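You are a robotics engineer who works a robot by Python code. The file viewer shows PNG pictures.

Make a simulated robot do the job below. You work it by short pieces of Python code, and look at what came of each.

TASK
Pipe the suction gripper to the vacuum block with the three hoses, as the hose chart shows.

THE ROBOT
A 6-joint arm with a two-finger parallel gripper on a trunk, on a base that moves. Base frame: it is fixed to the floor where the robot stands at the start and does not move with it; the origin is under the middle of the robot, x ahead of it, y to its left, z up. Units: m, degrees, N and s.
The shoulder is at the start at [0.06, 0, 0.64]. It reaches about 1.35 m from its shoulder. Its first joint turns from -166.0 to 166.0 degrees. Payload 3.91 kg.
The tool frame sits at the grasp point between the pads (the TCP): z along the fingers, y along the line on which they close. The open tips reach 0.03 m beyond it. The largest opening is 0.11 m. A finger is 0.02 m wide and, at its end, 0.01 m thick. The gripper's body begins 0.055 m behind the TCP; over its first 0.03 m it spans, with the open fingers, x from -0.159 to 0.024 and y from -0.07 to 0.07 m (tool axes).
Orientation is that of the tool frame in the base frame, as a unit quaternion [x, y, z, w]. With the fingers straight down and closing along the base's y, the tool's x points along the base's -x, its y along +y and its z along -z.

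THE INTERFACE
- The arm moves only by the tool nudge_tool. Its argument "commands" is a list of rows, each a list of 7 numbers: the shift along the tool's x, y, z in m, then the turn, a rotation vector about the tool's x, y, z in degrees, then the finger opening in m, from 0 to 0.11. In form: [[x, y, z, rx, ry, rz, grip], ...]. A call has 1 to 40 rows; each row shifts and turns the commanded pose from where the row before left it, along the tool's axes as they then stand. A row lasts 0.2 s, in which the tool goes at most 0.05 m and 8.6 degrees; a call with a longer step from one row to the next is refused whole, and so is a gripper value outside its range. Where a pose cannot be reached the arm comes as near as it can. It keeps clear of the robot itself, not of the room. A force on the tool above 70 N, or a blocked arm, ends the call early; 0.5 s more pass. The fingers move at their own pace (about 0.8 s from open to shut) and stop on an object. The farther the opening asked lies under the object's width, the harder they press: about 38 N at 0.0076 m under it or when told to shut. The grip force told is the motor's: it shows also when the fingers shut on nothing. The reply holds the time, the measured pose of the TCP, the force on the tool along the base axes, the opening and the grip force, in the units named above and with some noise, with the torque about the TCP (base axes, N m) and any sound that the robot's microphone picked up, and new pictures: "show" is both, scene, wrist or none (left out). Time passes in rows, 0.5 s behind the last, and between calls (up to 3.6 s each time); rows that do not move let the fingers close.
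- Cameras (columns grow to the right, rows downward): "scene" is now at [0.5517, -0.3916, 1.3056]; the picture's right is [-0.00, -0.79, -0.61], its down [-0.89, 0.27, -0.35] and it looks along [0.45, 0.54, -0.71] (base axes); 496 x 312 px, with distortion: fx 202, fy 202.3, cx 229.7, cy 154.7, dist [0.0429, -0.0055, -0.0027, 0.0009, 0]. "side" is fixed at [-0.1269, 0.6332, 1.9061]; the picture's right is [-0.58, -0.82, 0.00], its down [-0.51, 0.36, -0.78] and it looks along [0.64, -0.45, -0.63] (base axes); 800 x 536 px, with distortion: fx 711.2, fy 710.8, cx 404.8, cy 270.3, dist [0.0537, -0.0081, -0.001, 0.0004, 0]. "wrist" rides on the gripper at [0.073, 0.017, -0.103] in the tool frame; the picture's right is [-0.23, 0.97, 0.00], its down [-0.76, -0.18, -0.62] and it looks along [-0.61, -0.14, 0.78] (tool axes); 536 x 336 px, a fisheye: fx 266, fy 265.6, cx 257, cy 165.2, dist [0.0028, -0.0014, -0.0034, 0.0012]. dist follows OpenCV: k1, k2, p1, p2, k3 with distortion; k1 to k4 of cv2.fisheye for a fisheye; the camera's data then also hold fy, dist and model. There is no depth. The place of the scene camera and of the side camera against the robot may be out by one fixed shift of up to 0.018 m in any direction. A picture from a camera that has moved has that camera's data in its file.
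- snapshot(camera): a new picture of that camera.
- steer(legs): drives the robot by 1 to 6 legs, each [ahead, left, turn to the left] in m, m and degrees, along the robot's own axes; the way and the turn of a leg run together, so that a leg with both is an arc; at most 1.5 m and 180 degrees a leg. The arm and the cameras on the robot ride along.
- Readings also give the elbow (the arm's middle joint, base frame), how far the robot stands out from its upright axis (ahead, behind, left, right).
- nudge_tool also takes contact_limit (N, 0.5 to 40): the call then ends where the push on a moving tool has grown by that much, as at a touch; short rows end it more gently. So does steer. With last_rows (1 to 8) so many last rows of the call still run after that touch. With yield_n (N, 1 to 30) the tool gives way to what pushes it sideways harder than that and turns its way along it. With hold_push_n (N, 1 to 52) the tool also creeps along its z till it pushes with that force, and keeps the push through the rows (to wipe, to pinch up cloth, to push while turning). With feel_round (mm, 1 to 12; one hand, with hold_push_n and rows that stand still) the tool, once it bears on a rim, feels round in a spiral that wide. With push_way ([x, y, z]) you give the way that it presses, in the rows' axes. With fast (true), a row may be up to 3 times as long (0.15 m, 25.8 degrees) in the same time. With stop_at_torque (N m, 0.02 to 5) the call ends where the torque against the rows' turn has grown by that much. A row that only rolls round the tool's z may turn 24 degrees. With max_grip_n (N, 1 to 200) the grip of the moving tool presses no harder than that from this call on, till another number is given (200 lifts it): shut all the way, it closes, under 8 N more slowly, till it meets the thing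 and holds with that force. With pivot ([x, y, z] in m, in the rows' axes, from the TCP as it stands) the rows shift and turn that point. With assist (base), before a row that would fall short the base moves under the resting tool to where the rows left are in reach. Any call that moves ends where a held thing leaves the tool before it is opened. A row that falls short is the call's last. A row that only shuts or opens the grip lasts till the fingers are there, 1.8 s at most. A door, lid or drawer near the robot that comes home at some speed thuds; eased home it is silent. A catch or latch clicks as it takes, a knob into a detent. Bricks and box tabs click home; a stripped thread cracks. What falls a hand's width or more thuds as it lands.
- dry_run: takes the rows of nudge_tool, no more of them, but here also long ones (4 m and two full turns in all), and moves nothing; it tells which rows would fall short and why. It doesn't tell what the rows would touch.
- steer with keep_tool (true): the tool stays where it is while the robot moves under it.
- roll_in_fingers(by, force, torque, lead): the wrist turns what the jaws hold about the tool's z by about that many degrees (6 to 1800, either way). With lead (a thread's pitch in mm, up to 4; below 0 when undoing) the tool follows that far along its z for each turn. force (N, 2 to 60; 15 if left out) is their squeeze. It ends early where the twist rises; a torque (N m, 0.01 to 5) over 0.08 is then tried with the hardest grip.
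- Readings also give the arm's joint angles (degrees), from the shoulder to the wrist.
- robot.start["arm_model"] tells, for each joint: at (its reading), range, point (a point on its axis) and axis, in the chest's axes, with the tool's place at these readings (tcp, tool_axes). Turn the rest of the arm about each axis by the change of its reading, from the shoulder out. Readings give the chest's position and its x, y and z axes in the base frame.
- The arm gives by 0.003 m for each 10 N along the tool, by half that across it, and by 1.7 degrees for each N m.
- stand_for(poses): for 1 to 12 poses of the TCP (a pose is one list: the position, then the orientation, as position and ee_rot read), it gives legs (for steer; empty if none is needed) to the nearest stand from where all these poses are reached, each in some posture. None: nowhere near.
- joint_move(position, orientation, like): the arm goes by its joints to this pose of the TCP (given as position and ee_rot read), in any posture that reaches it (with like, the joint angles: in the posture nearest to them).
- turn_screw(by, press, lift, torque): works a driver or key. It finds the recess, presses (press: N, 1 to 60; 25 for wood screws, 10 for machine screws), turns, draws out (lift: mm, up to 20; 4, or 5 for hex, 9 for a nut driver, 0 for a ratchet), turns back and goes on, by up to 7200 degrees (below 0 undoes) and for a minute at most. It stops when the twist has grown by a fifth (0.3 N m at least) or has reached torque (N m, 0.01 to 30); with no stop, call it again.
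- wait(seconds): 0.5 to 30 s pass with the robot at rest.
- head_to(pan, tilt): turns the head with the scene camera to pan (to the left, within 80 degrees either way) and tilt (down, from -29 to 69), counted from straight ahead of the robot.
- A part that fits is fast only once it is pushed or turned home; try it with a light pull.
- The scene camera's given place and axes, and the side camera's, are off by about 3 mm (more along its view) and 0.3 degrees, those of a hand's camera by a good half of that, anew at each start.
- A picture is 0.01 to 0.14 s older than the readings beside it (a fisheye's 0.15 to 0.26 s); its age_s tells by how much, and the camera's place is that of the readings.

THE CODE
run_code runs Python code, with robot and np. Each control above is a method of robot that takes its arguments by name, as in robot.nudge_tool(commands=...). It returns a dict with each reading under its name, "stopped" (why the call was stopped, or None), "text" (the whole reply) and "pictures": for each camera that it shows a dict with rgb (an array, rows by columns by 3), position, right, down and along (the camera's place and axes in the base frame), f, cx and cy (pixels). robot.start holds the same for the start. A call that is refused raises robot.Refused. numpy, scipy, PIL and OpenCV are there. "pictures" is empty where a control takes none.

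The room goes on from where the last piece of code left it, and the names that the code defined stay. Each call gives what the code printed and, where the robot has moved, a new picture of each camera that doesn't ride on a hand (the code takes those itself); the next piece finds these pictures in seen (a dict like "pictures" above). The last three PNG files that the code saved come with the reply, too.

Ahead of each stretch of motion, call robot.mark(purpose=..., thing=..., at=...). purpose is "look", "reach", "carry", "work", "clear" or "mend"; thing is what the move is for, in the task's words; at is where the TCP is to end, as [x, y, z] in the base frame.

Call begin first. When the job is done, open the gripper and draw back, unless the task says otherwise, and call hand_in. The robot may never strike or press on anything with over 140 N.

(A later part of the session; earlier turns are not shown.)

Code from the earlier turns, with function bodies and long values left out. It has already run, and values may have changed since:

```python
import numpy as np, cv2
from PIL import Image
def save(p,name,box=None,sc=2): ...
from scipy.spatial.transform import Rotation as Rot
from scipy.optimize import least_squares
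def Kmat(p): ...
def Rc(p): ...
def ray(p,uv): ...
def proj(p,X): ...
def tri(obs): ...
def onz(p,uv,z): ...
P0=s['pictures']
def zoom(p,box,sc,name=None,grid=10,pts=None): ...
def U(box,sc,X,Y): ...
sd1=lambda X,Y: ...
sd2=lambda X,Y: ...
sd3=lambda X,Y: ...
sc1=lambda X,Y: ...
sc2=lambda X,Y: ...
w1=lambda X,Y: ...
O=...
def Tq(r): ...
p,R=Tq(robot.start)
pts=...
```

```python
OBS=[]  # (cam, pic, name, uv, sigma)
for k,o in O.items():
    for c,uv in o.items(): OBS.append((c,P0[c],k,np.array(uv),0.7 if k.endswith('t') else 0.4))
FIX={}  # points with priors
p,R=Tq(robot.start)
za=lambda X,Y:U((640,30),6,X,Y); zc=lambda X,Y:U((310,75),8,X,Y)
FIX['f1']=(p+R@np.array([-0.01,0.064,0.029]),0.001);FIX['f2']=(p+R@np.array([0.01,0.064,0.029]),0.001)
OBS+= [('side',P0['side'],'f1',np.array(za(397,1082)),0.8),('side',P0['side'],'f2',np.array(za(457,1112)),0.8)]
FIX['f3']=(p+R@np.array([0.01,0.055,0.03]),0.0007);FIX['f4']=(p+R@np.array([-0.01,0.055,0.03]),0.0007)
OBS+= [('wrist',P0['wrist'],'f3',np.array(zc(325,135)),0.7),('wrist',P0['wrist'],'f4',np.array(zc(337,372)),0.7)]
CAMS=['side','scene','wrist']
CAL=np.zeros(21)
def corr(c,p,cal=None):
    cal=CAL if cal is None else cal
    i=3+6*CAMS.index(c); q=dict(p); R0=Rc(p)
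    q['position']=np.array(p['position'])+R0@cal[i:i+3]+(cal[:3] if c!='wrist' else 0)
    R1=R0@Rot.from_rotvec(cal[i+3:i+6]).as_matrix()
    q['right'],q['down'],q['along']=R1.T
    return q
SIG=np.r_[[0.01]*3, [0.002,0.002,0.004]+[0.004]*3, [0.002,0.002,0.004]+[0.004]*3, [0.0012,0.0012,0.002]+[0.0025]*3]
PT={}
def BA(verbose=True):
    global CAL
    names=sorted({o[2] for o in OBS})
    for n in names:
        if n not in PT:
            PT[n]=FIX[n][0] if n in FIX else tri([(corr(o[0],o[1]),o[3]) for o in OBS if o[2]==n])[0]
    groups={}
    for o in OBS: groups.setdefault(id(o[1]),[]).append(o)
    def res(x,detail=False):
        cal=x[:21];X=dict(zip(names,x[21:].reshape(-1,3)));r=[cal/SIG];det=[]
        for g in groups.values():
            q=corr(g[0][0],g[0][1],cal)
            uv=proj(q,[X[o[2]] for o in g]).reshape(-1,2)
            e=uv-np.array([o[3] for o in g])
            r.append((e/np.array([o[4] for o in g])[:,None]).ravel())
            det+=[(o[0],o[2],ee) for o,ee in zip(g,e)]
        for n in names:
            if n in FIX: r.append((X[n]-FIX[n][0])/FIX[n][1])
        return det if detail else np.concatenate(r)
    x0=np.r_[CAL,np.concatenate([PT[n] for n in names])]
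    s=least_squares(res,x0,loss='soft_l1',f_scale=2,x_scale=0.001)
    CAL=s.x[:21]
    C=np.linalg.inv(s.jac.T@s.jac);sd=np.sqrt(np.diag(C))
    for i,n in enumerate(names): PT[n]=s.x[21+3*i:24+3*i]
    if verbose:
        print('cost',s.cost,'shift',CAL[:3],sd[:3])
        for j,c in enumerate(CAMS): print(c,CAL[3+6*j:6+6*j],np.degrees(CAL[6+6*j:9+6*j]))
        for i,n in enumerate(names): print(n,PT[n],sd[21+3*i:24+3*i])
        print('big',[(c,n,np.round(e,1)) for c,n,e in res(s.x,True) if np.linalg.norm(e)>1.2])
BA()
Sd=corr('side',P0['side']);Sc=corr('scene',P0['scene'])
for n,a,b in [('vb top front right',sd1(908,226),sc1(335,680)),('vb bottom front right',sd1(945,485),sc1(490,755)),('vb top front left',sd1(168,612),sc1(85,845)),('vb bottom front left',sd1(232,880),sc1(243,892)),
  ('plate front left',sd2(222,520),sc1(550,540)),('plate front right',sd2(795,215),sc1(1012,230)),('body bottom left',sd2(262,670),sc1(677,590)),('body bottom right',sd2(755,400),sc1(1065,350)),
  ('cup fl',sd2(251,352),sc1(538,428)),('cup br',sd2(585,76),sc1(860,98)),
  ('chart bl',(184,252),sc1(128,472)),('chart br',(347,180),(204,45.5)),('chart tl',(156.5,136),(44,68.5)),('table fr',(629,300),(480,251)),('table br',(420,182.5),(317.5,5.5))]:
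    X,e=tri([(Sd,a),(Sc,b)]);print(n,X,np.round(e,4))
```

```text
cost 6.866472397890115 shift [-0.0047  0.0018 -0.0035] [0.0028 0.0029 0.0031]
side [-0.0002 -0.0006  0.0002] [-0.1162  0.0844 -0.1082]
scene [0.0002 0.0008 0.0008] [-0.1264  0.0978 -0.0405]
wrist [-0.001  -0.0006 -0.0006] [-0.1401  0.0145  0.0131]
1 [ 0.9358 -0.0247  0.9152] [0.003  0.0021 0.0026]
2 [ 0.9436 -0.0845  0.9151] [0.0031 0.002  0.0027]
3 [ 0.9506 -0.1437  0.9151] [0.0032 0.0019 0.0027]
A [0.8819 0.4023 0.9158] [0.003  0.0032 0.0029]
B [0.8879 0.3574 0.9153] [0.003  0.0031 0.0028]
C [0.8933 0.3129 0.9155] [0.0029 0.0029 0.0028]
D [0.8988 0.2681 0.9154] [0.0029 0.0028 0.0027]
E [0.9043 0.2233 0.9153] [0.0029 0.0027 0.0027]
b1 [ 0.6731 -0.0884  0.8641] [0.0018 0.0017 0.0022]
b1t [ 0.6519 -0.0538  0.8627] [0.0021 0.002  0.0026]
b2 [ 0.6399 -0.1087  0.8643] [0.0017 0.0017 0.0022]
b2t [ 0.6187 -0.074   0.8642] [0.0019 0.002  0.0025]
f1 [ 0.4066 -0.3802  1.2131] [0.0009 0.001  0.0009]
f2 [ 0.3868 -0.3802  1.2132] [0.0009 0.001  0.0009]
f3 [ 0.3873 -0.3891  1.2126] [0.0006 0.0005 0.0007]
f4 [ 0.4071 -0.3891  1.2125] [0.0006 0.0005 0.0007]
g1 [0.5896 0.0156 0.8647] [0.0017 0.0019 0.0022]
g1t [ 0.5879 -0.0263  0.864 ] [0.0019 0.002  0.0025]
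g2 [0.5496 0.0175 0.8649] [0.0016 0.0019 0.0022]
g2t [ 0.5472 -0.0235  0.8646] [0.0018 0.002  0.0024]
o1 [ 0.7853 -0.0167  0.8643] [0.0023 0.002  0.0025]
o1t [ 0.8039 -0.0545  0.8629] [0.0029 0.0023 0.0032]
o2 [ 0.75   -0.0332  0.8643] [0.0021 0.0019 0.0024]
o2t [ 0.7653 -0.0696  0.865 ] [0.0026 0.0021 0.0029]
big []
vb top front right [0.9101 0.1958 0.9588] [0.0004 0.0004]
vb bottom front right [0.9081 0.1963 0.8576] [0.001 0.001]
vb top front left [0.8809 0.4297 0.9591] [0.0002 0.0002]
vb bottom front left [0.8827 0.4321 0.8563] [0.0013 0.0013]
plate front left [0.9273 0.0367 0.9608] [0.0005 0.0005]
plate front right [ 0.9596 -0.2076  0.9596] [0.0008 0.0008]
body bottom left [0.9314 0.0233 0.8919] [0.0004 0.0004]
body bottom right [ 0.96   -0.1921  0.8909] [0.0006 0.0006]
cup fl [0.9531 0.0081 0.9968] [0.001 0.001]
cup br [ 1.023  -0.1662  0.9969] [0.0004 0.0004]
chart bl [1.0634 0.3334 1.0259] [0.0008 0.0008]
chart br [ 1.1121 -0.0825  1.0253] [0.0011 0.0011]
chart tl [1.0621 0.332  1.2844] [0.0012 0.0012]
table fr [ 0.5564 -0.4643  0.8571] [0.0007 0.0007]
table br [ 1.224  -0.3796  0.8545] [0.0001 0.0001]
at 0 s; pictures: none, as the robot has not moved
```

```python
TH=16.0
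ZT=0.856
def Rg(psi,th=None):
    th=np.radians(TH if th is None else th);ps=np.radians(psi)
    a=np.array([np.cos(ps),np.sin(ps),0]);up=np.array([0,0,1.])
    z=-up*np.cos(th)+a*np.sin(th);x=-a*np.cos(th)-up*np.sin(th)
    return np.array([x,np.cross(z,x),z]).T
def av(psi): return np.array([np.cos(np.radians(psi)),np.sin(np.radians(psi)),0])
from scipy.interpolate import CubicSpline, PchipInterpolator
LAST=robot.start
def rows_from(poses,grips,start):
    p,R=start;rows=[]
    for (q,Q),g in zip(poses,grips):
        rows.append([*(R.T@(q-p)),*np.degrees(Rot.from_matrix(R.T@Q).as_rotvec()),float(g)]);p,R=q,Q
    return [[float(v) for v in r] for r in rows]
def bez(C,t):
    C=[np.array(c,float) for c in C]
    while len(C)>1: C=[(1-t)*a+t*b for a,b in zip(C[:-1],C[1:])]
    return C[0]
def plan(ctrl,R1,g0,g1,start=None,vmax=0.04,wmax=7.0,rot=(0,1),gr=(0,0.7),nmin=4):
    # Bezier through control points, turn blended in over the part rot of the way
    p0,R0=start or Tq(LAST)
    C=[p0]+list(ctrl);rv=Rot.from_matrix(R1@R0.T).as_rotvec()
    ts=np.linspace(0,1,401);P=np.array([bez(C,t) for t in ts])
    sm=lambda u:(lambda v:v*v*(3-2*v))(np.clip(u,0,1))
    F=sm((ts-rot[0])/(rot[1]-rot[0]))
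    cost=np.r_[0,np.cumsum(np.maximum(np.linalg.norm(np.diff(P,axis=0),axis=1)/vmax,np.diff(F)*np.degrees(np.linalg.norm(rv))/wmax)+1e-9)]
    n=max(nmin,int(np.ceil(cost[-1]))+4)
    v=np.minimum(1,np.minimum(np.arange(1,n+1)/4,np.arange(n,0,-1)/5));
    while v.sum()<cost[-1]:
        n+=1;v=np.minimum(1,np.minimum(np.arange(1,n+1)/4,np.arange(n,0,-1)/5))
    tt=np.interp(np.cumsum(v)/v.sum()*cost[-1],cost,ts)
    poses=[(bez(C,t),Rot.from_rotvec(rv*sm((t-rot[0])/(rot[1]-rot[0]))).as_matrix()@R0) for t in tt]
    grips=[g0+(g1-g0)*np.clip((t-gr[0])/(gr[1]-gr[0]),0,1) for t in tt]
    return rows_from(poses,grips,(p0,R0)),poses
# clearance model
NB=av(7.2);LB=av(97.2)
def boxd(X,c,h):
    d=np.array([NB,LB,[0,0,1]])@(X-c);q=np.abs(d)-h
    return np.linalg.norm(np.maximum(q,0))+min(q.max(),0)
BOX={'vb':(PT['C']+NB*0.03+[0,0,0.008],np.array([0.03,0.12,0.068])),'gr':(PT['2']+NB*0.037+[0,0,0.012],np.array([0.042,0.125,0.071])),
     'chart':(np.array([1.092,0.125,1.07]),np.array([0.005,0.21,0.215]))}
HAND=[((-0.135,0.032,-0.095),0.045),((-0.08,0,-0.13),0.03),((0.073,0.017,-0.11),0.03),((0,0.05,-0.08),0.025),((0,-0.05,-0.08),0.025),((0,0,-0.08),0.025)]
def clear(poses):
    out={}
    for p,R in poses:
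        for i,(c,r) in enumerate(HAND):
            X=p+R@np.array(c)
            for k,(bc,h) in BOX.items(): 
                d=boxd(X,bc,h)-r
                if d<out.get(k,(9,))[0]: out[k]=(round(float(d),3),i)
    return out
GZ=0.0257 # plug centre along tool z
def tcp_for(c,psi): 
    R=Rg(psi);return np.array(c)-R@np.array([0,0,GZ]),R
def hd(a,b): d=PT[b]-PT[a];return np.degrees(np.arctan2(d[1],d[0]))
for k in ['o1','o2','b1','b2','g1','g2']:
    T=tcp_for(PT[k],hd(k,k+'t'));print(k,round(hd(k,k+'t'),1),clear([T]),robot.dry_run(commands=rows_from([T],[0.03],Tq(LAST)))['text'][:200])
for k in ['A','B','D','1','2','3']:
    T=tcp_for(PT[k]-NB*0.015,7.2);print(k,clear([T]),robot.dry_run(commands=rows_from([T],[0.03],Tq(LAST)))['text'][:200])
p,R=Tq(LAST)
hc=p+R@np.array(HAND[0][0])
zoom(P0['side'],(640,30,800,230),4,'a.png',pts=proj(Sd,[hc]+[hc+0.045*(np.cos(t)*Sd['right']+np.sin(t)*Sd['down']) for t in np.linspace(0,6.28,20)]))
r=robot.snapshot(camera='wrist');print(r.keys(),r['text'])
```

```text
o1 -63.9 {'vb': (0.158, 2), 'gr': (0.039, 0), 'chart': (0.21, 0)} every row is in reach
o2 -67.1 {'vb': (0.191, 2), 'gr': (0.08, 0), 'chart': (0.252, 0)} every row is in reach
b1 121.5 {'vb': (0.307, 4), 'gr': (0.181, 4), 'chart': (0.355, 4)} every row is in reach
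b2 121.3 {'vb': (0.343, 4), 'gr': (0.217, 4), 'chart': (0.39, 4)} every row is in reach
g1 -92.3 {'vb': (0.276, 2), 'gr': (0.257, 3), 'chart': (0.428, 3)} every row is in reach
g2 -93.3 {'vb': (0.313, 2), 'gr': (0.297, 3), 'chart': (0.467, 3)} every row is in reach
A {'vb': (0.026, 4), 'gr': (0.294, 4), 'chart': (0.106, 0)} every row is in reach
B {'vb': (0.026, 5), 'gr': (0.249, 4), 'chart': (0.072, 0)} every row is in reach
D {'vb': (0.026, 3), 'gr': (0.161, 4), 'chart': (0.042, 0)} every row is in reach
1 {'vb': (0.153, 3), 'gr': (0.019, 5), 'chart': (0.042, 0)} every row is in reach
2 {'vb': (0.211, 3), 'gr': (0.018, 3), 'chart': (0.042, 0)} every row is in reach
3 {'vb': (0.27, 3), 'gr': (0.019, 5), 'chart': (0.043, 0)} every row is in reach
dict_keys(['stopped', 'text', 'taken', 'pictures']) taken
at 0 s; pictures: scene, side, a.png
```

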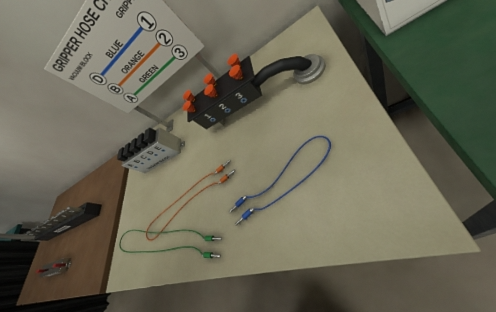

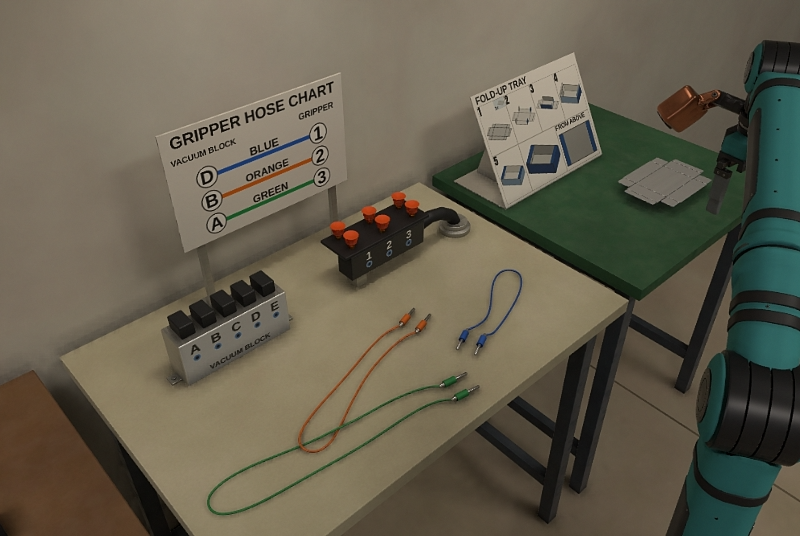

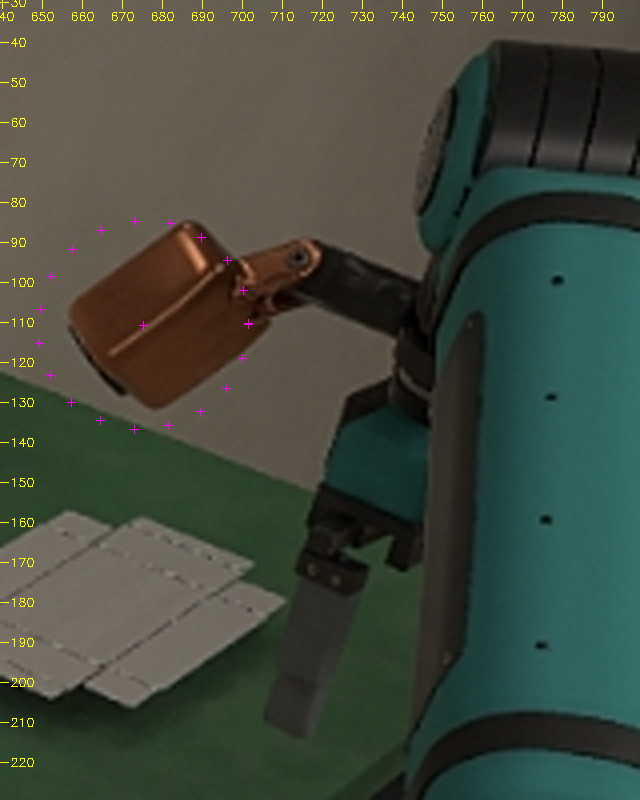

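```python
def go(rows,**kw):
    global LAST
    r=robot.nudge_tool(commands=rows,**kw);LAST=r
    print(r['text'].split('joint angles')[0].replace('\n',' | '),'| J',r['joint angles'],'| stopped:',r['stopped'])
    extra=r['text'].split('head pan, tilt')[-1].split('\n',1)
    if len(extra)>1: print('  >>',extra[1])
    return r
def snap(c='wrist'): return robot.snapshot(camera=c)['pictures'][c]
def mark(pu,th,at): robot.mark(purpose=pu,thing=th,at=[float(v) for v in at])
pg,Rgr=tcp_for(PT['o1'],-65)
pre=pg+[0,0,0.04]
rows,poses=plan([pre+[-0.08,-0.08,0.2],pre],Rgr,0.11,0.034,rot=(0,0.85))
print(len(rows),clear(poses),robot.dry_run(commands=rows)['text'])
mark('reach','orange hose, first end',pg)
r=go(rows)
print(pre,np.degrees(Rot.from_matrix(Tq(r)[1].T@Rgr).as_rotvec()))
W1=snap();S1=snap('scene');D1=snap('side')
save(W1,'a.png',None,2.5);save(S1,'b.png',None,2.5)
print(S1['position'],Tq(r)[1].T@(S1['position']-Tq(r)[0]))
```

```text
21 {'vb': (0.158, 2), 'gr': (0.058, 0), 'chart': (0.212, 0)} every row is in reach
t: 5.4 | position: [0.7811, -0.0101, 0.9311] | ee_rot: [0.532, 0.835, -0.075, 0.119] | wrist_force: [-0.1, -0.4, 0.4] | wrist_torque: [0.0, -0.03, 0.0] | width: 0.0341 | grip_force: 0.0 |  | J [-3.4, 10.3, 0.0, 93.3, -16.0, 70.7, 73.1] | stopped: None
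[ 0.7823 -0.0103  0.929 ] [ 0.077   0.1719 -0.0153]
[ 0.8841 -0.1081  1.0347] [-0.156   0.0521 -0.0626]
at 5 s; pictures: scene, side, a.png, b.png
```

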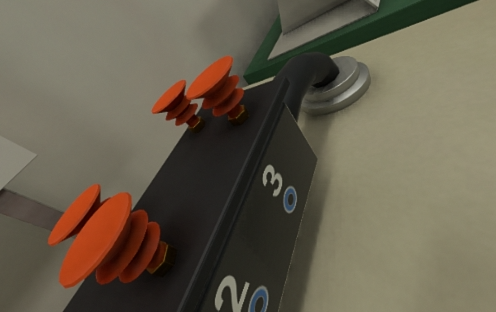

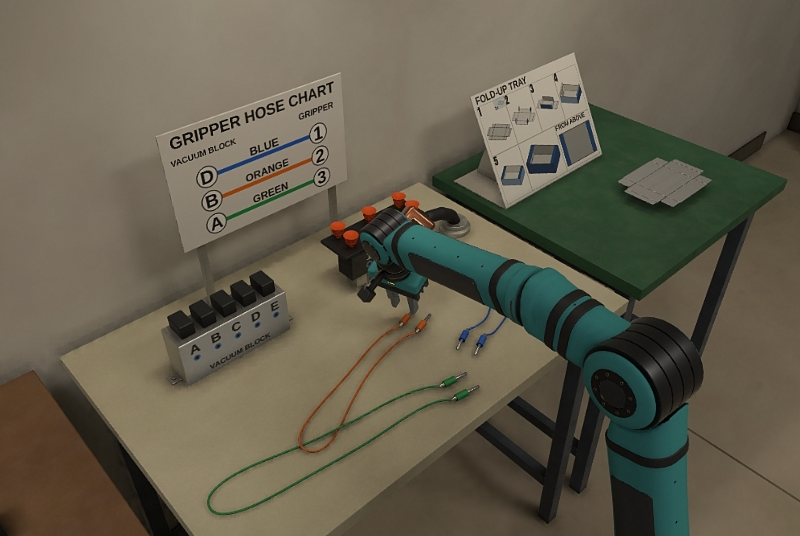

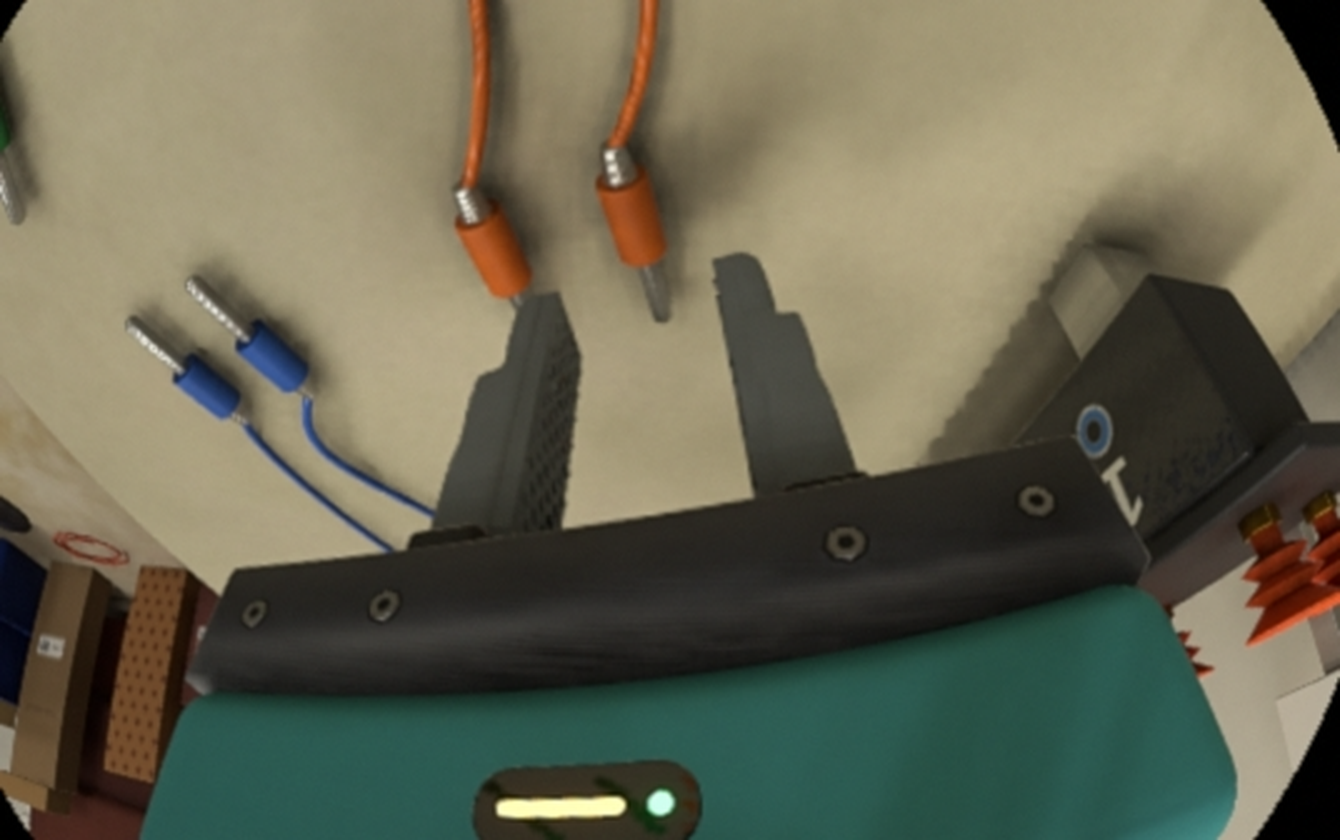

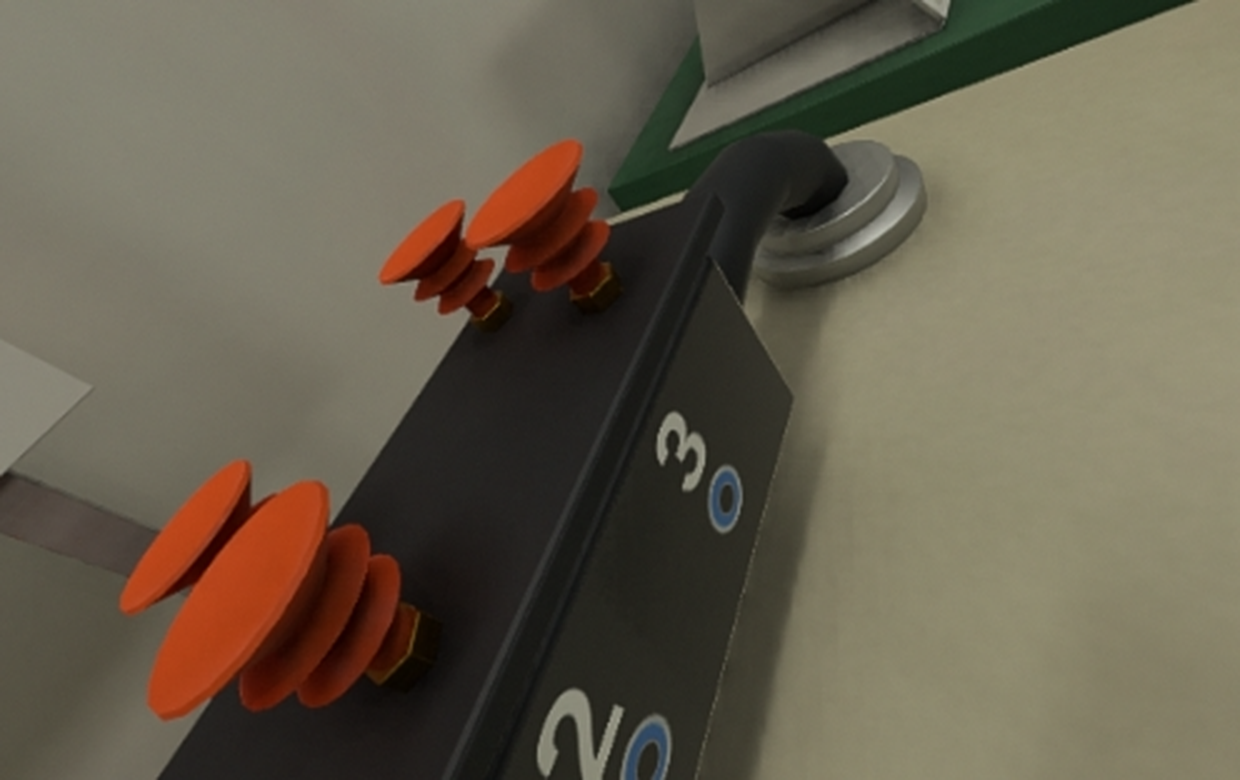

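```python
print(W1['position'],Tq(r)[1].T@(W1['position']-Tq(r)[0]),Tq(robot.start)[1].T@(P0['wrist']['position']-Tq(robot.start)[0]))
for i in range(3):
    w=snap();print(w['position'],w['along'],w['right'])
Wc=corr('wrist',W1)
zoom(W1,(170,45,310,150),8,'a.png',pts=proj(Wc,[PT[k] for k in ['o1','o2','o1t','o2t']]))
zoom(W1,(40,100,140,180),8,'b.png',pts=proj(Wc,[PT[k] for k in ['b1','b2','b1t','b2t']]))
a=zoom(W1,(415,150,465,200),10,pts=proj(Wc,PT['1']));b=zoom(S1,(265,175,315,225),10,pts=proj(corr('scene',S1),PT['3']));c=zoom(S1,(235,262,285,312),10,pts=proj(corr('scene',S1),PT['2']))
Image.fromarray(np.hstack([a,b,c])).save('c.png')
```

```text
[0.7552 0.0864 1.0107] [ 0.0723  0.0174 -0.1038] [ 0.0735  0.0174 -0.1045]
[0.7552 0.0864 1.0107] [ 0.21   -0.786  -0.5814] [0.9751 0.2123 0.0651]
[0.7552 0.0864 1.0107] [ 0.21   -0.786  -0.5814] [0.9751 0.2123 0.0651]
[0.7552 0.0864 1.0107] [ 0.21   -0.786  -0.5814] [0.9751 0.2123 0.0651]
at 5 s; pictures: a.png, b.png, c.png
```

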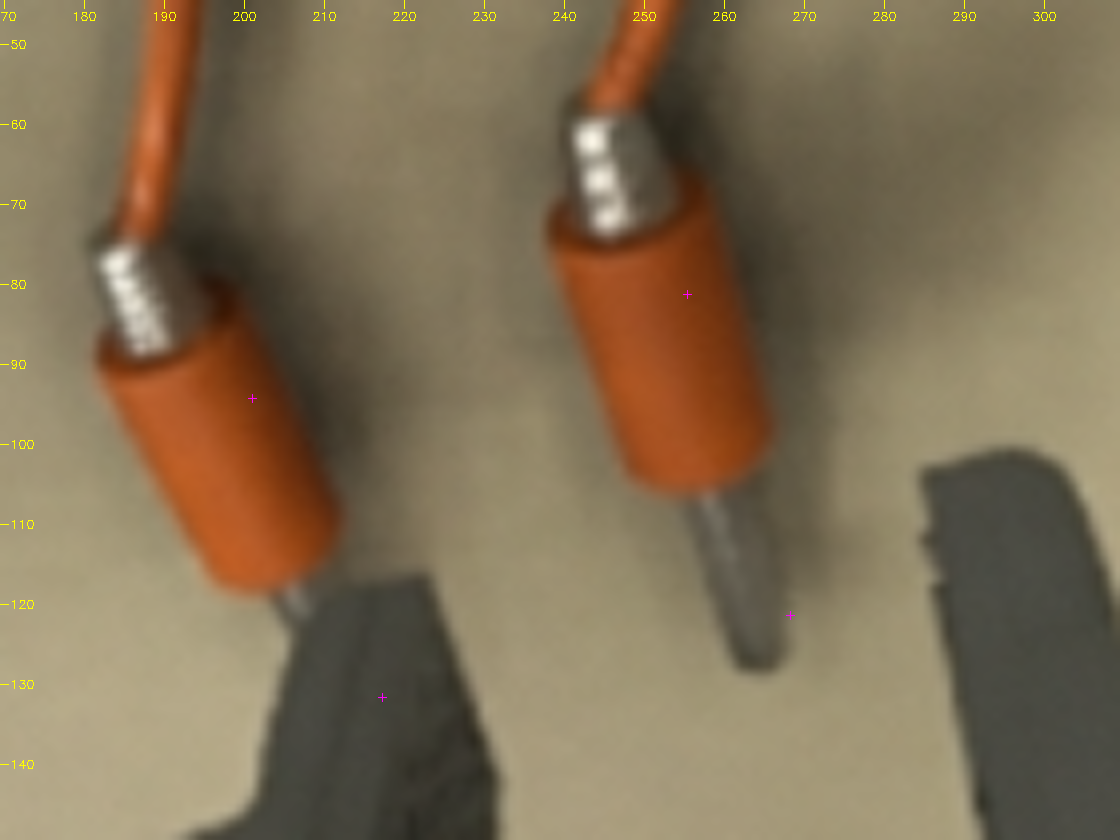

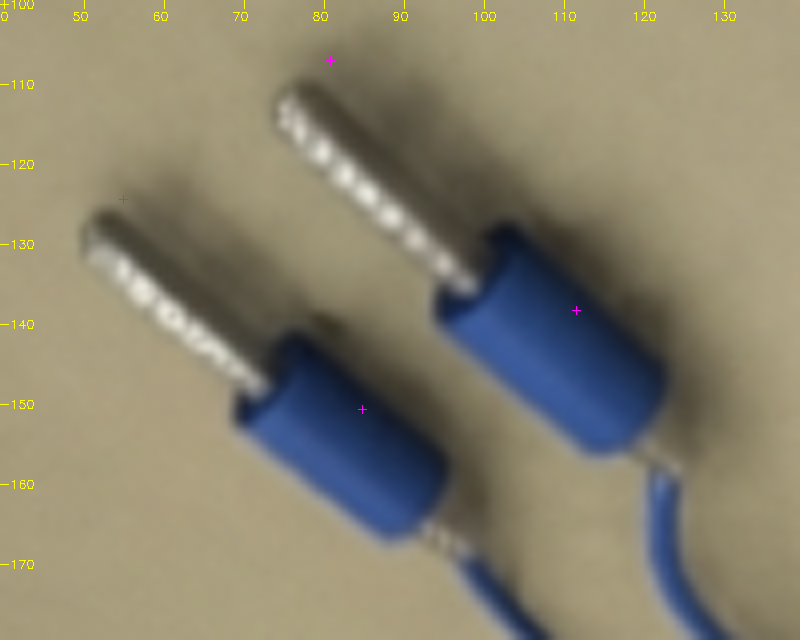

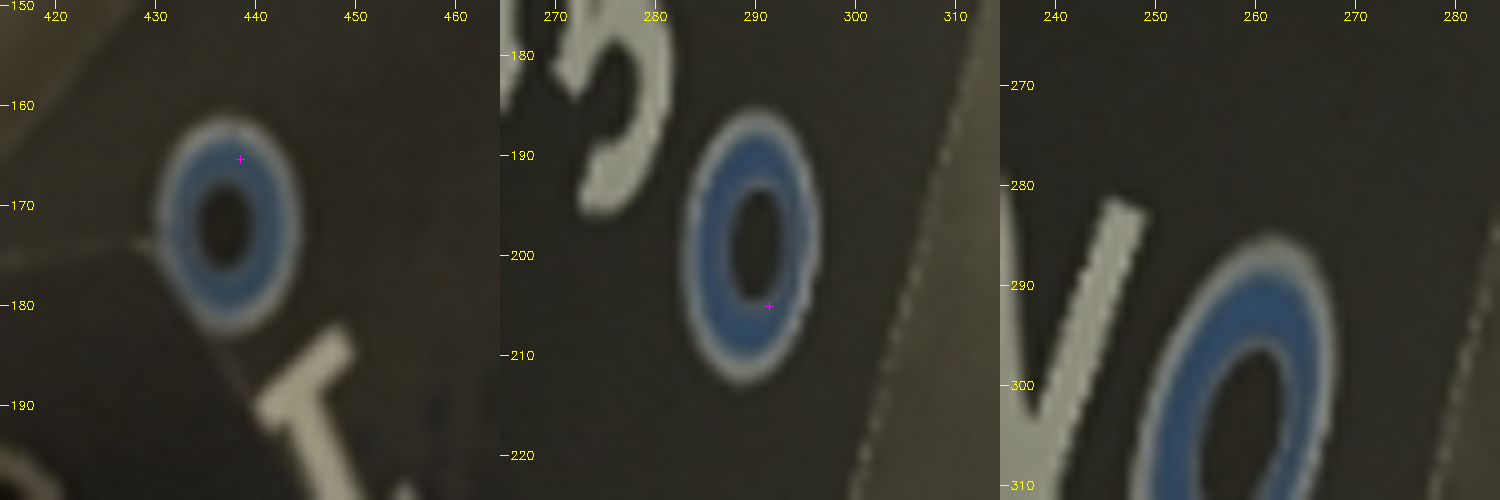

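```python
RS0=Rc(P0['scene']); DP={}
def corr(c,p,cal=None,dp=None):
    cal=CAL if cal is None else cal
    dp=DP.get(id(p),np.zeros(6)) if dp is None else dp
    i=3+6*CAMS.index(c); q=dict(p); R0=Rc(p)
    sh={'wrist':0,'side':cal[:3],'scene':R0@RS0.T@cal[:3]}[c]
    q['position']=np.array(p['position'])+R0@cal[i:i+3]+sh+dp[:3]
    R1=R0@Rot.from_rotvec(cal[i+3:i+6]+dp[3:]).as_matrix()
    q['right'],q['down'],q['along']=R1.T
    return q
SDP=np.array([0.0005]*3+[0.002]*3)
EXTRA=[]
def BA(verbose=True,show=None):
    global CAL
    names=sorted({o[2] for o in OBS})
    for n in names:
        if n not in PT:
            PT[n]=FIX[n][0] if n in FIX else tri([(corr(o[0],o[1]),o[3]) for o in OBS if o[2]==n])[0]
    groups={}
    for o in OBS: groups.setdefault(id(o[1]),[]).append(o)
    hk=[k for k,g in groups.items() if g[0][0]!='side'];n0=21+3*len(names)
    def res(x,detail=False):
        cal=x[:21];X=dict(zip(names,x[21:n0].reshape(-1,3)));D=dict(zip(hk,x[n0:].reshape(-1,6)))
        r=[cal/SIG,(x[n0:].reshape(-1,6)/SDP).ravel()];det=[]
        for k,g in groups.items():
            q=corr(g[0][0],g[0][1],cal,D.get(k,np.zeros(6)))
            uv=proj(q,[X[o[2]] for o in g]).reshape(-1,2)
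            e=uv-np.array([o[3] for o in g])
            r.append((e/np.array([o[4] for o in g])[:,None]).ravel())
            det+=[(o[0],o[2],ee) for o,ee in zip(g,e)]
        for n in names:
            if n in FIX: r.append((X[n]-FIX[n][0])/FIX[n][1])
        for f in EXTRA: r.append(np.atleast_1d(f(X)))
        return det if detail else np.concatenate(r)
    x0=np.r_[CAL,np.concatenate([PT[n] for n in names]),np.concatenate([DP.get(k,np.zeros(6)) for k in hk])]
    s=least_squares(res,x0,loss='soft_l1',f_scale=2,x_scale=0.001,max_nfev=25)
    CAL=s.x[:21]
    for k,d in zip(hk,s.x[n0:].reshape(-1,6)): DP[k]=d
    C=np.linalg.inv(s.jac.T@s.jac);sd=np.sqrt(np.diag(C))
    for i,n in enumerate(names): PT[n]=s.x[21+3*i:24+3*i]
    if verbose:
        print('cost',s.cost,'shift',CAL[:3],sd[:3])
        for j,c in enumerate(CAMS): print(c,CAL[3+6*j:6+6*j],np.degrees(CAL[6+6*j:9+6*j]))
        for i,n in enumerate(names):
            if show is None or n in show: print(n,PT[n],sd[21+3*i:24+3*i])
        print('big',[(c,n,np.round(e,1)) for c,n,e in res(s.x,True) if np.linalg.norm(e)>1.2])
        print('dp',[(np.round(DP[k][:3]*1e3,1),np.round(np.degrees(DP[k][3:]),2)) for k in hk])
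def add(c,p,n,uv,s=0.6): OBS.append((c,p,n,np.array(uv,float),s))
add('wrist',W1,'o1',U((170,45),8,660,330),1);add('wrist',W1,'o2',U((170,45),8,219,437),1);add('wrist',W1,'o1t',U((170,45),8,760,655),1.2)
add('wrist',W1,'b1',U((40,100),8,551,338),.8);add('wrist',W1,'b2',U((40,100),8,342,436),.8);add('wrist',W1,'b1t',U((40,100),8,292,98),1.2);add('wrist',W1,'b2t',U((40,100),8,98,228),1.2)
add('wrist',W1,'1',U((415,150),10,226,226),.4);add('scene',S1,'3',U((265,175),10,255,244),.6);add('scene',S1,'2',U((235,262),10,243,425),1.5)
EXTRA=[lambda X:(np.array([X[k][2] for k in 'ABCDE123'])-X['C'][2])/0.0003, lambda X:(np.array([X[k][2] for k in ['o1','o2','b1','b2','g1','g2']])-X['o1'][2])/0.0003]
BA()
```

```text
cost 16.8278783567613 shift [-0.0047 -0.0013 -0.0051] [0.0024 0.0024 0.0027]
side [-0.0001  0.0001  0.0012] [ 0.0154  0.0571 -0.0242]
scene [-0.      0.0003 -0.0009] [-0.0363 -0.0423 -0.069 ]
wrist [ 0.     -0.0015  0.0014] [-0.2289  0.0699 -0.0077]
1 [ 0.9356 -0.0278  0.9183] [0.0015 0.0013 0.0014]
2 [ 0.9437 -0.0872  0.9182] [0.0013 0.0012 0.0014]
3 [ 0.9511 -0.1455  0.9182] [0.0013 0.0014 0.0014]
A [0.8819 0.3989 0.9183] [0.0018 0.0017 0.0014]
B [0.8875 0.3542 0.9182] [0.0018 0.0017 0.0014]
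C [0.893  0.3097 0.9182] [0.0017 0.0016 0.0014]
D [0.8984 0.2651 0.9182] [0.0017 0.0016 0.0014]
E [0.9039 0.2204 0.9182] [0.0016 0.0015 0.0014]
b1 [ 0.6734 -0.0903  0.8664] [0.001  0.0011 0.0011]
b1t [ 0.6517 -0.0559  0.8655] [0.0012 0.0013 0.0014]
b2 [ 0.6404 -0.1108  0.8665] [0.001  0.0011 0.0011]
b2t [ 0.6192 -0.0761  0.8662] [0.0012 0.0013 0.0014]
f1 [ 0.4065 -0.3804  1.2134] [0.0009 0.001  0.0009]
f2 [ 0.3867 -0.3805  1.2136] [0.0009 0.001  0.0009]
f3 [ 0.3874 -0.3892  1.2127] [0.0006 0.0005 0.0007]
f4 [ 0.4071 -0.3891  1.2125] [0.0006 0.0005 0.0007]
g1 [0.5904 0.0132 0.8665] [0.0011 0.0013 0.0012]
g1t [ 0.5886 -0.0286  0.8659] [0.0014 0.0015 0.0018]
g2 [0.5505 0.0151 0.8665] [0.0011 0.0013 0.0011]
g2t [ 0.5481 -0.0259  0.8664] [0.0014 0.0015 0.0018]
o1 [ 0.7854 -0.019   0.8665] [0.001  0.0011 0.0011]
o1t [ 0.8033 -0.0569  0.8657] [0.0013 0.0017 0.0019]
o2 [ 0.75   -0.0355  0.8666] [0.001  0.0011 0.0012]
o2t [ 0.7655 -0.0718  0.8674] [0.0019 0.0016 0.0022]
big []
dp [(array([0.1, 0.5, 0.1]), array([ 0.  , -0.06, -0.  ])), (array([-0.2, -0.4, -0. ]), array([-0.14, -0.03,  0.06])), (array([ 0.4,  0. , -0.1]), array([ 0.  ,  0.07, -0.07])), (array([-0.5, -0.1, -0.2]), array([-0.01,  0.05, -0.02]))]
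at 5 s; pictures: none, as the robot has not moved
```

```python
PL=dict(r=0.007,L=0.026,rs=0.003,tip=0.042)
def circ(c,a,r,n=24):
    a=a/np.linalg.norm(a);u=np.cross(a,[0,0,1.]);u/=np.linalg.norm(u);v=np.cross(a,u);t=np.linspace(0,2*np.pi,n,endpoint=False)
    return c+r*(np.outer(np.cos(t),u)+np.outer(np.sin(t),v))
def plug_polys(q,c,a,pl=None):
    pl=pl or PL
    S=np.r_[circ(c-a*pl['L']/2,a,pl['r'],48),circ(c+a*pl['L']/2,a,pl['r'],48)]
    T=np.r_[circ(c+a*pl['L']/2,a,pl['rs']),circ(c+a*(pl['tip']-0.002),a,pl['rs']),circ(c+a*pl['tip'],a,pl['rs']*0.6)]
    out=[]
    for X in (S,T):
        uv=proj(q,X);out.append(uv[cv2.convexHull(uv.astype(np.float32),returnPoints=False).ravel()])
    return out
def over(p,box,sc,polys,name=None,pts=None):
    im=zoom(p,box,sc,pts=pts)
    for P in polys:
        Q=((P-np.array(box[:2])+.5)*sc-.5)
        cv2.polylines(im,[np.round(Q*16).astype(np.int32)],True,(0,255,255),1,cv2.LINE_AA,4)
    if name: Image.fromarray(im).save(name)
    return im
def chroma(rgb,col):
    f=rgb.astype(float)+1;s=f.sum(2)
    r,g,b=f[...,0]/s,f[...,1]/s,f[...,2]/s
    return {'o':r-g,'b':b-r,'g':g-r}[col]
def polydist(P,pts):
    A=P;B=np.roll(P,-1,0);d=B-A
    t=np.clip(((pts[:,None]-A)*d).sum(2)/((d*d).sum(1)+1e-12),0,1)
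    D=np.linalg.norm(pts[:,None]-(A+t[...,None]*d),axis=2).min(1)
    cr=d[None,:,0]*(pts[:,None,1]-A[None,:,1])-d[None,:,1]*(pts[:,None,0]-A[None,:,0])
    ins=(cr>=0).all(1)|(cr<=0).all(1)
    return np.where(ins,-D,D)
def contour(p,col,uv,rad=45,thr=None):
    f=p['rgb'].astype(np.float32)
    ch={'o':f[...,0]-1.15*f[...,1],'b':f[...,2]-0.75*f[...,0],'g':f[...,1]-0.95*f[...,0]}[col]
    x0,y0=max(0,int(uv[0]-rad)),max(0,int(uv[1]-rad))
    cr=chroma(cv2.resize(p['rgb'][y0:y0+2*rad,x0:x0+2*rad],None,fx=4,fy=4,interpolation=cv2.INTER_CUBIC),col)
    thr=thr or {'o':0.15,'b':0.08,'g':0.09}[col]
    m=(cr>thr).astype(np.uint8)
    m=cv2.morphologyEx(m,cv2.MORPH_OPEN,np.ones((3,3),np.uint8))
    cs,_=cv2.findContours(m,cv2.RETR_EXTERNAL,cv2.CHAIN_APPROX_NONE)
    cpt=((uv[0]-x0)*4,(uv[1]-y0)*4)
    c=max(cs,key=lambda c:cv2.pointPolygonTest(c,cpt,True))[::3,0].astype(float)
    return (c+.5)/4-.5+[x0,y0]
def fitplug(p,cam,col,c0,psi0,free_dim=False,z=None):
    q=corr(cam,p);pts=contour(p,col,proj(q,c0));z=c0[2] if z is None else z
    def res(x):
        pl=dict(PL)
        if free_dim: pl.update(r=x[3],L=x[4])
        return polydist(plug_polys(q,np.array([x[0],x[1],z]),av(x[2]*1000),pl)[0],pts)
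    x0=[c0[0],c0[1],psi0/1000]+([PL['r'],PL['L']] if free_dim else [])
    s=least_squares(res,x0,loss='soft_l1',f_scale=1,x_scale=0.001,diff_step=None)
    s=least_squares(res,s.x,loss='cauchy',f_scale=0.4,x_scale=0.001)
    return np.array([s.x[0],s.x[1],z]),s.x[2]*1000,s.x[3:],pts
Wc=corr('wrist',W1);polys=[];allp=[]
for k in ['o1','o2','b1','b2']:
    c,psi,dm,pts=fitplug(W1,'wrist',k[0],PT[k],hd(k,k+'t') ,True);print(k,c,psi,dm)
    polys+=plug_polys(Wc,c,av(psi),dict(PL,r=dm[0],L=dm[1]))
over(W1,(170,45,310,150),8,polys,'a.png');over(W1,(40,100,140,180),8,polys,'b.png')
```

```text
o1 [ 0.7857 -0.0191  0.8665] -65.05623315698412 [0.0068 0.0245]
o2 [ 0.7502 -0.036   0.8666] -65.14239242665741 [0.0068 0.0243]
b1 [ 0.6735 -0.0913  0.8664] 121.29743689071312 [0.0066 0.0238]
b2 [ 0.6405 -0.1117  0.8665] 121.20199391697238 [0.0064 0.0238]
at 5 s; pictures: a.png, b.png
```

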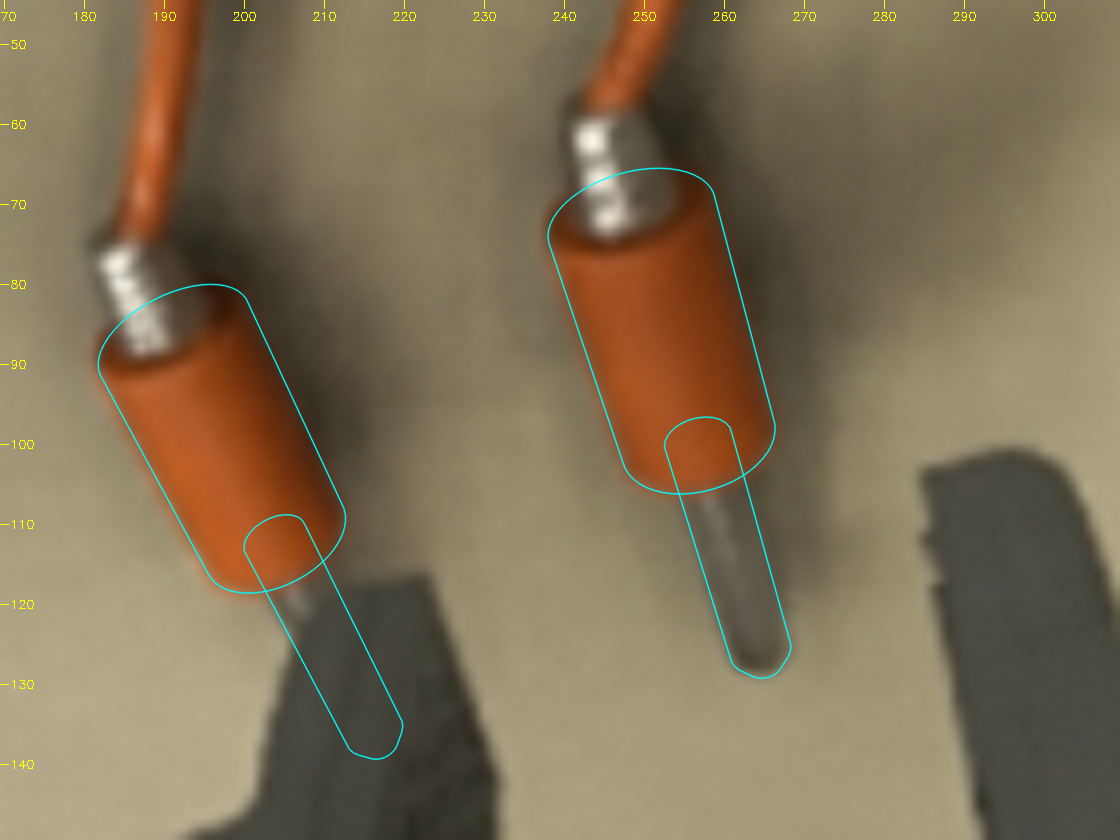

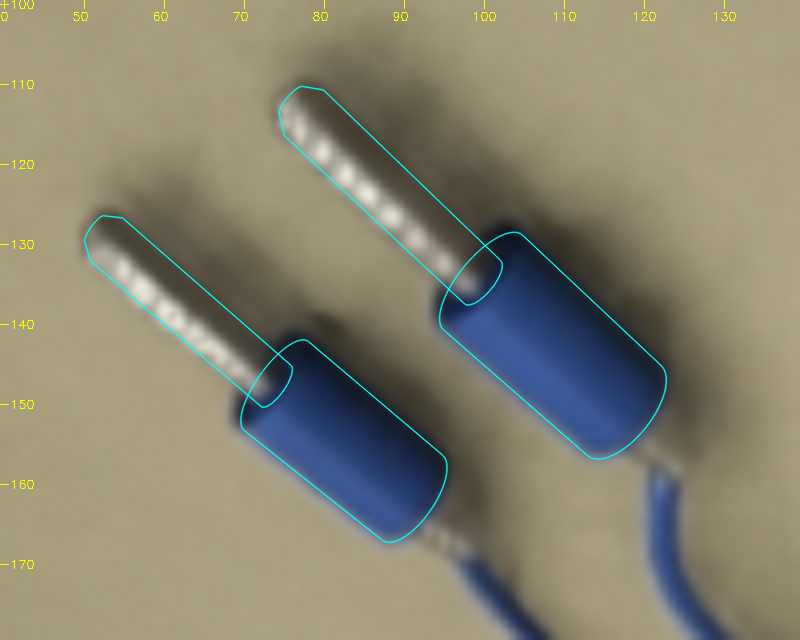

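```python
PL.update(r=0.0068,L=0.0244,tip=0.0418)
TCS=[(Tq(robot.start),P0['wrist']),(Tq(r),W1)]
def tcam():
    Rs=Rot.from_matrix([T[1].T@Rc(p) for T,p in TCS]).mean().as_matrix()
    return np.array([0.073,0.017,-0.103]),Rs
TC=tcam();print(TC[1].T)
def toolpose(w):
    R=Rot.from_matrix(Rc(w)@TC[1].T).as_matrix();return np.array(w['position'])-R@TC[0],R
print(toolpose(W1)[0],Tq(r)[0],toolpose(P0['wrist'])[0],robot.start['position'])
TH=12.0
def lin(p0,R0,p1,R1,steps):
    # poses at the given fractions of a straight way
    rv=Rot.from_matrix(R1@R0.T).as_rotvec()
    return [(p0+(p1-p0)*t,Rot.from_rotvec(rv*t).as_matrix()@R0) for t in steps]
c,psi,_,_=fitplug(W1,'wrist','o',PT['o1'],-65);print(c,psi)
GZ=0.0259
pg,Rgr=tcp_for(c-av(psi)*0.001,psi)
low=(pg+Rgr@np.array([0.01,0,0.03]))[2];print('corner z',low,'table',c[2]-PL['r'])
p0,R0=toolpose(W1)
poses,_=None,None
rows1,poses=plan([pg+[0,0,0.02],pg+[0,0,0.003]],Rgr,0.034,0.030,start=(p0,R0),vmax=0.006,rot=(0,0.7))
poses+= [(pg+[0,0,0.003-0.0007*i],Rgr) for i in range(1,11)]
poses+= [(poses[-1][0]+[0,0,0.0007],Rgr)]
rows=rows_from(poses,[x[6] for x in rows1]+[0.030]*11,(p0,R0));print(len(rows),clear(poses))
r=go(rows,contact_limit=2.5,last_rows=1)
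W2=snap();print(toolpose(W2)[0],pg);TCS.append((Tq(r),W2))
zoom(W2,(170,60,340,200),7,'a.png')
```

```text
[[-0.2279  0.9737 -0.0001]
 [-0.7612 -0.1783 -0.6236]
 [-0.6072 -0.142   0.7818]]
[ 0.7816 -0.0103  0.9321] [ 0.7811 -0.0101  0.9311] [ 0.3964 -0.4438  1.2438] [0.397, -0.4443, 1.2423]
[ 0.7857 -0.0192  0.8665] -65.0582732640857
corner z 0.8604224714645058 table 0.8597119935356919
22 {'vb': (0.158, 2), 'gr': (0.036, 0), 'chart': (0.209, 0)}
t: 10.4 | position: [0.7826, -0.0122, 0.8919] | ee_rot: [0.535, 0.838, -0.056, 0.088] | wrist_force: [0.0, 0.5, -0.9] | wrist_torque: [-0.03, -0.02, 0.02] | width: 0.0296 | grip_force: 0.0 |  | J [-2.2, 11.4, 0.0, 95.6, -11.9, 68.5, 71.2] | stopped: None
[ 0.7828 -0.0113  0.8918] [ 0.783  -0.0134  0.8918]
at 10 s; pictures: scene, side, a.png
```

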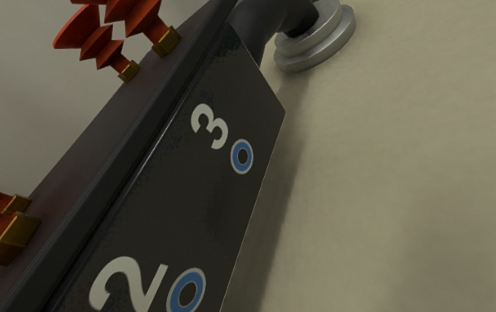

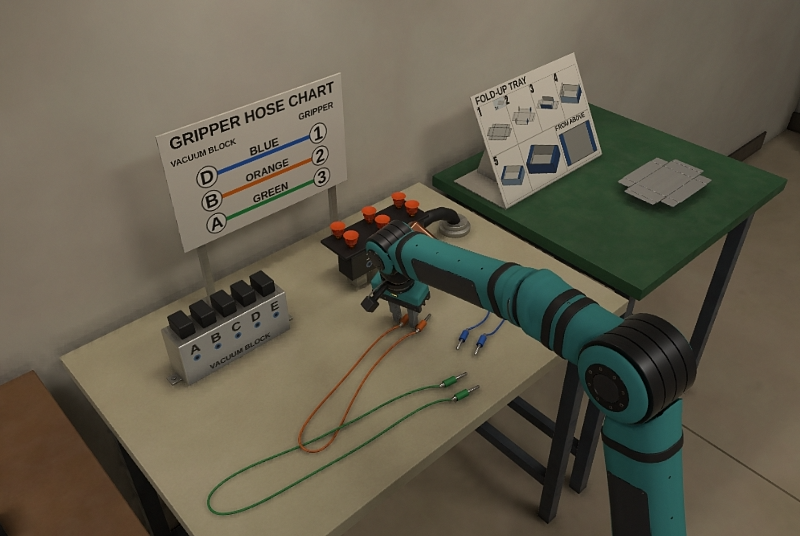

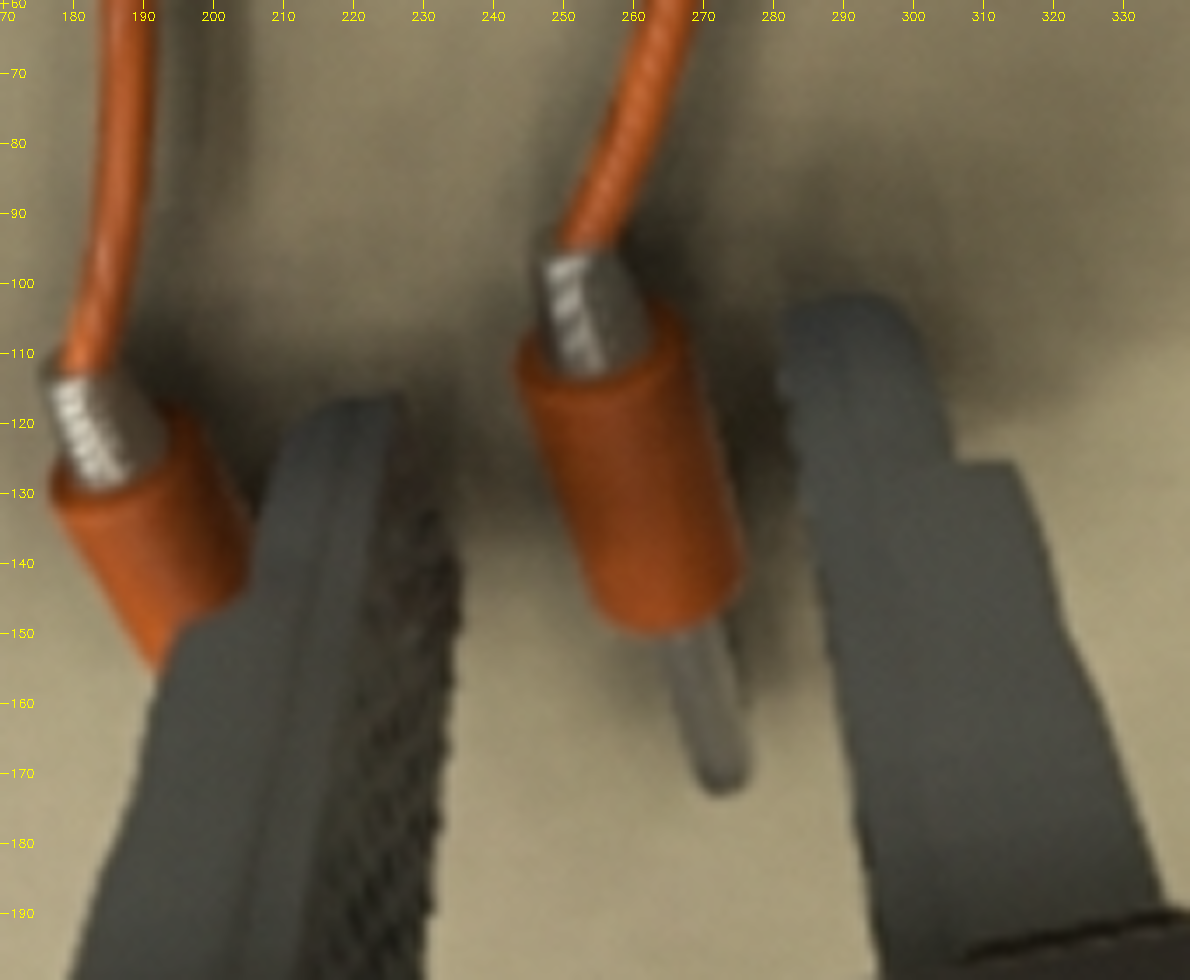

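```python
print(r['text']);print([k for k in r])
TC=tcam()
c2,psi2,dm,_=fitplug(W2,'wrist','o',c,-65,True);print(c2,psi2,dm)
p,R=toolpose(W2);print(R.T@(c2-p), np.degrees(Rot.from_matrix(R.T@Rgr).as_rotvec()))
S2=seen['scene']
```

```text
t: 10.4
position: [0.7826, -0.0122, 0.8919]
ee_rot: [0.535, 0.838, -0.056, 0.088]
wrist_force: [0.0, 0.5, -0.9]
wrist_torque: [-0.03, -0.02, 0.02]
width: 0.0296
grip_force: 0.0
joint angles: [-2.2, 11.4, 0.0, 95.6, -11.9, 68.5, 71.2]
elbow: [0.2229, 0.0091, 1.209]
joints allow a turn about the tool's z of: [100.0, -240.0]
a touch in row 20; it went on from row 22
robot x, y, heading: [-0.0016, 0.0019, -0.1]
stands out: [0.895, 0.305, 0.305, 0.305]
chest position: [0.0624, -0.0006, 0.6392]
chest axes: [[1.0, -0.0001, -0.004], [0.0001, 1.0, -0.0001], [0.004, 0.0001, 1.0]]
head pan, tilt: [37.4, -26.6]
['stopped', 'text', 't', 'position', 'ee_rot', 'wrist_force', 'wrist_torque', 'width', 'grip_force', 'joint angles', 'elbow', "joints allow a turn about the tool's z of", 'a touch in row 20; it went on from row 22', 'robot x, y, heading', 'stands out', 'chest position', 'chest axes', 'head pan, tilt', 'pictures']
[ 0.7868 -0.0152  0.8665] -64.82388577579634 [0.0066 0.0244]
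[0.0001 0.0021 0.0258] [0.0049 0.0129 0.0453]
at 10 s; pictures: none, as the robot has not moved
```

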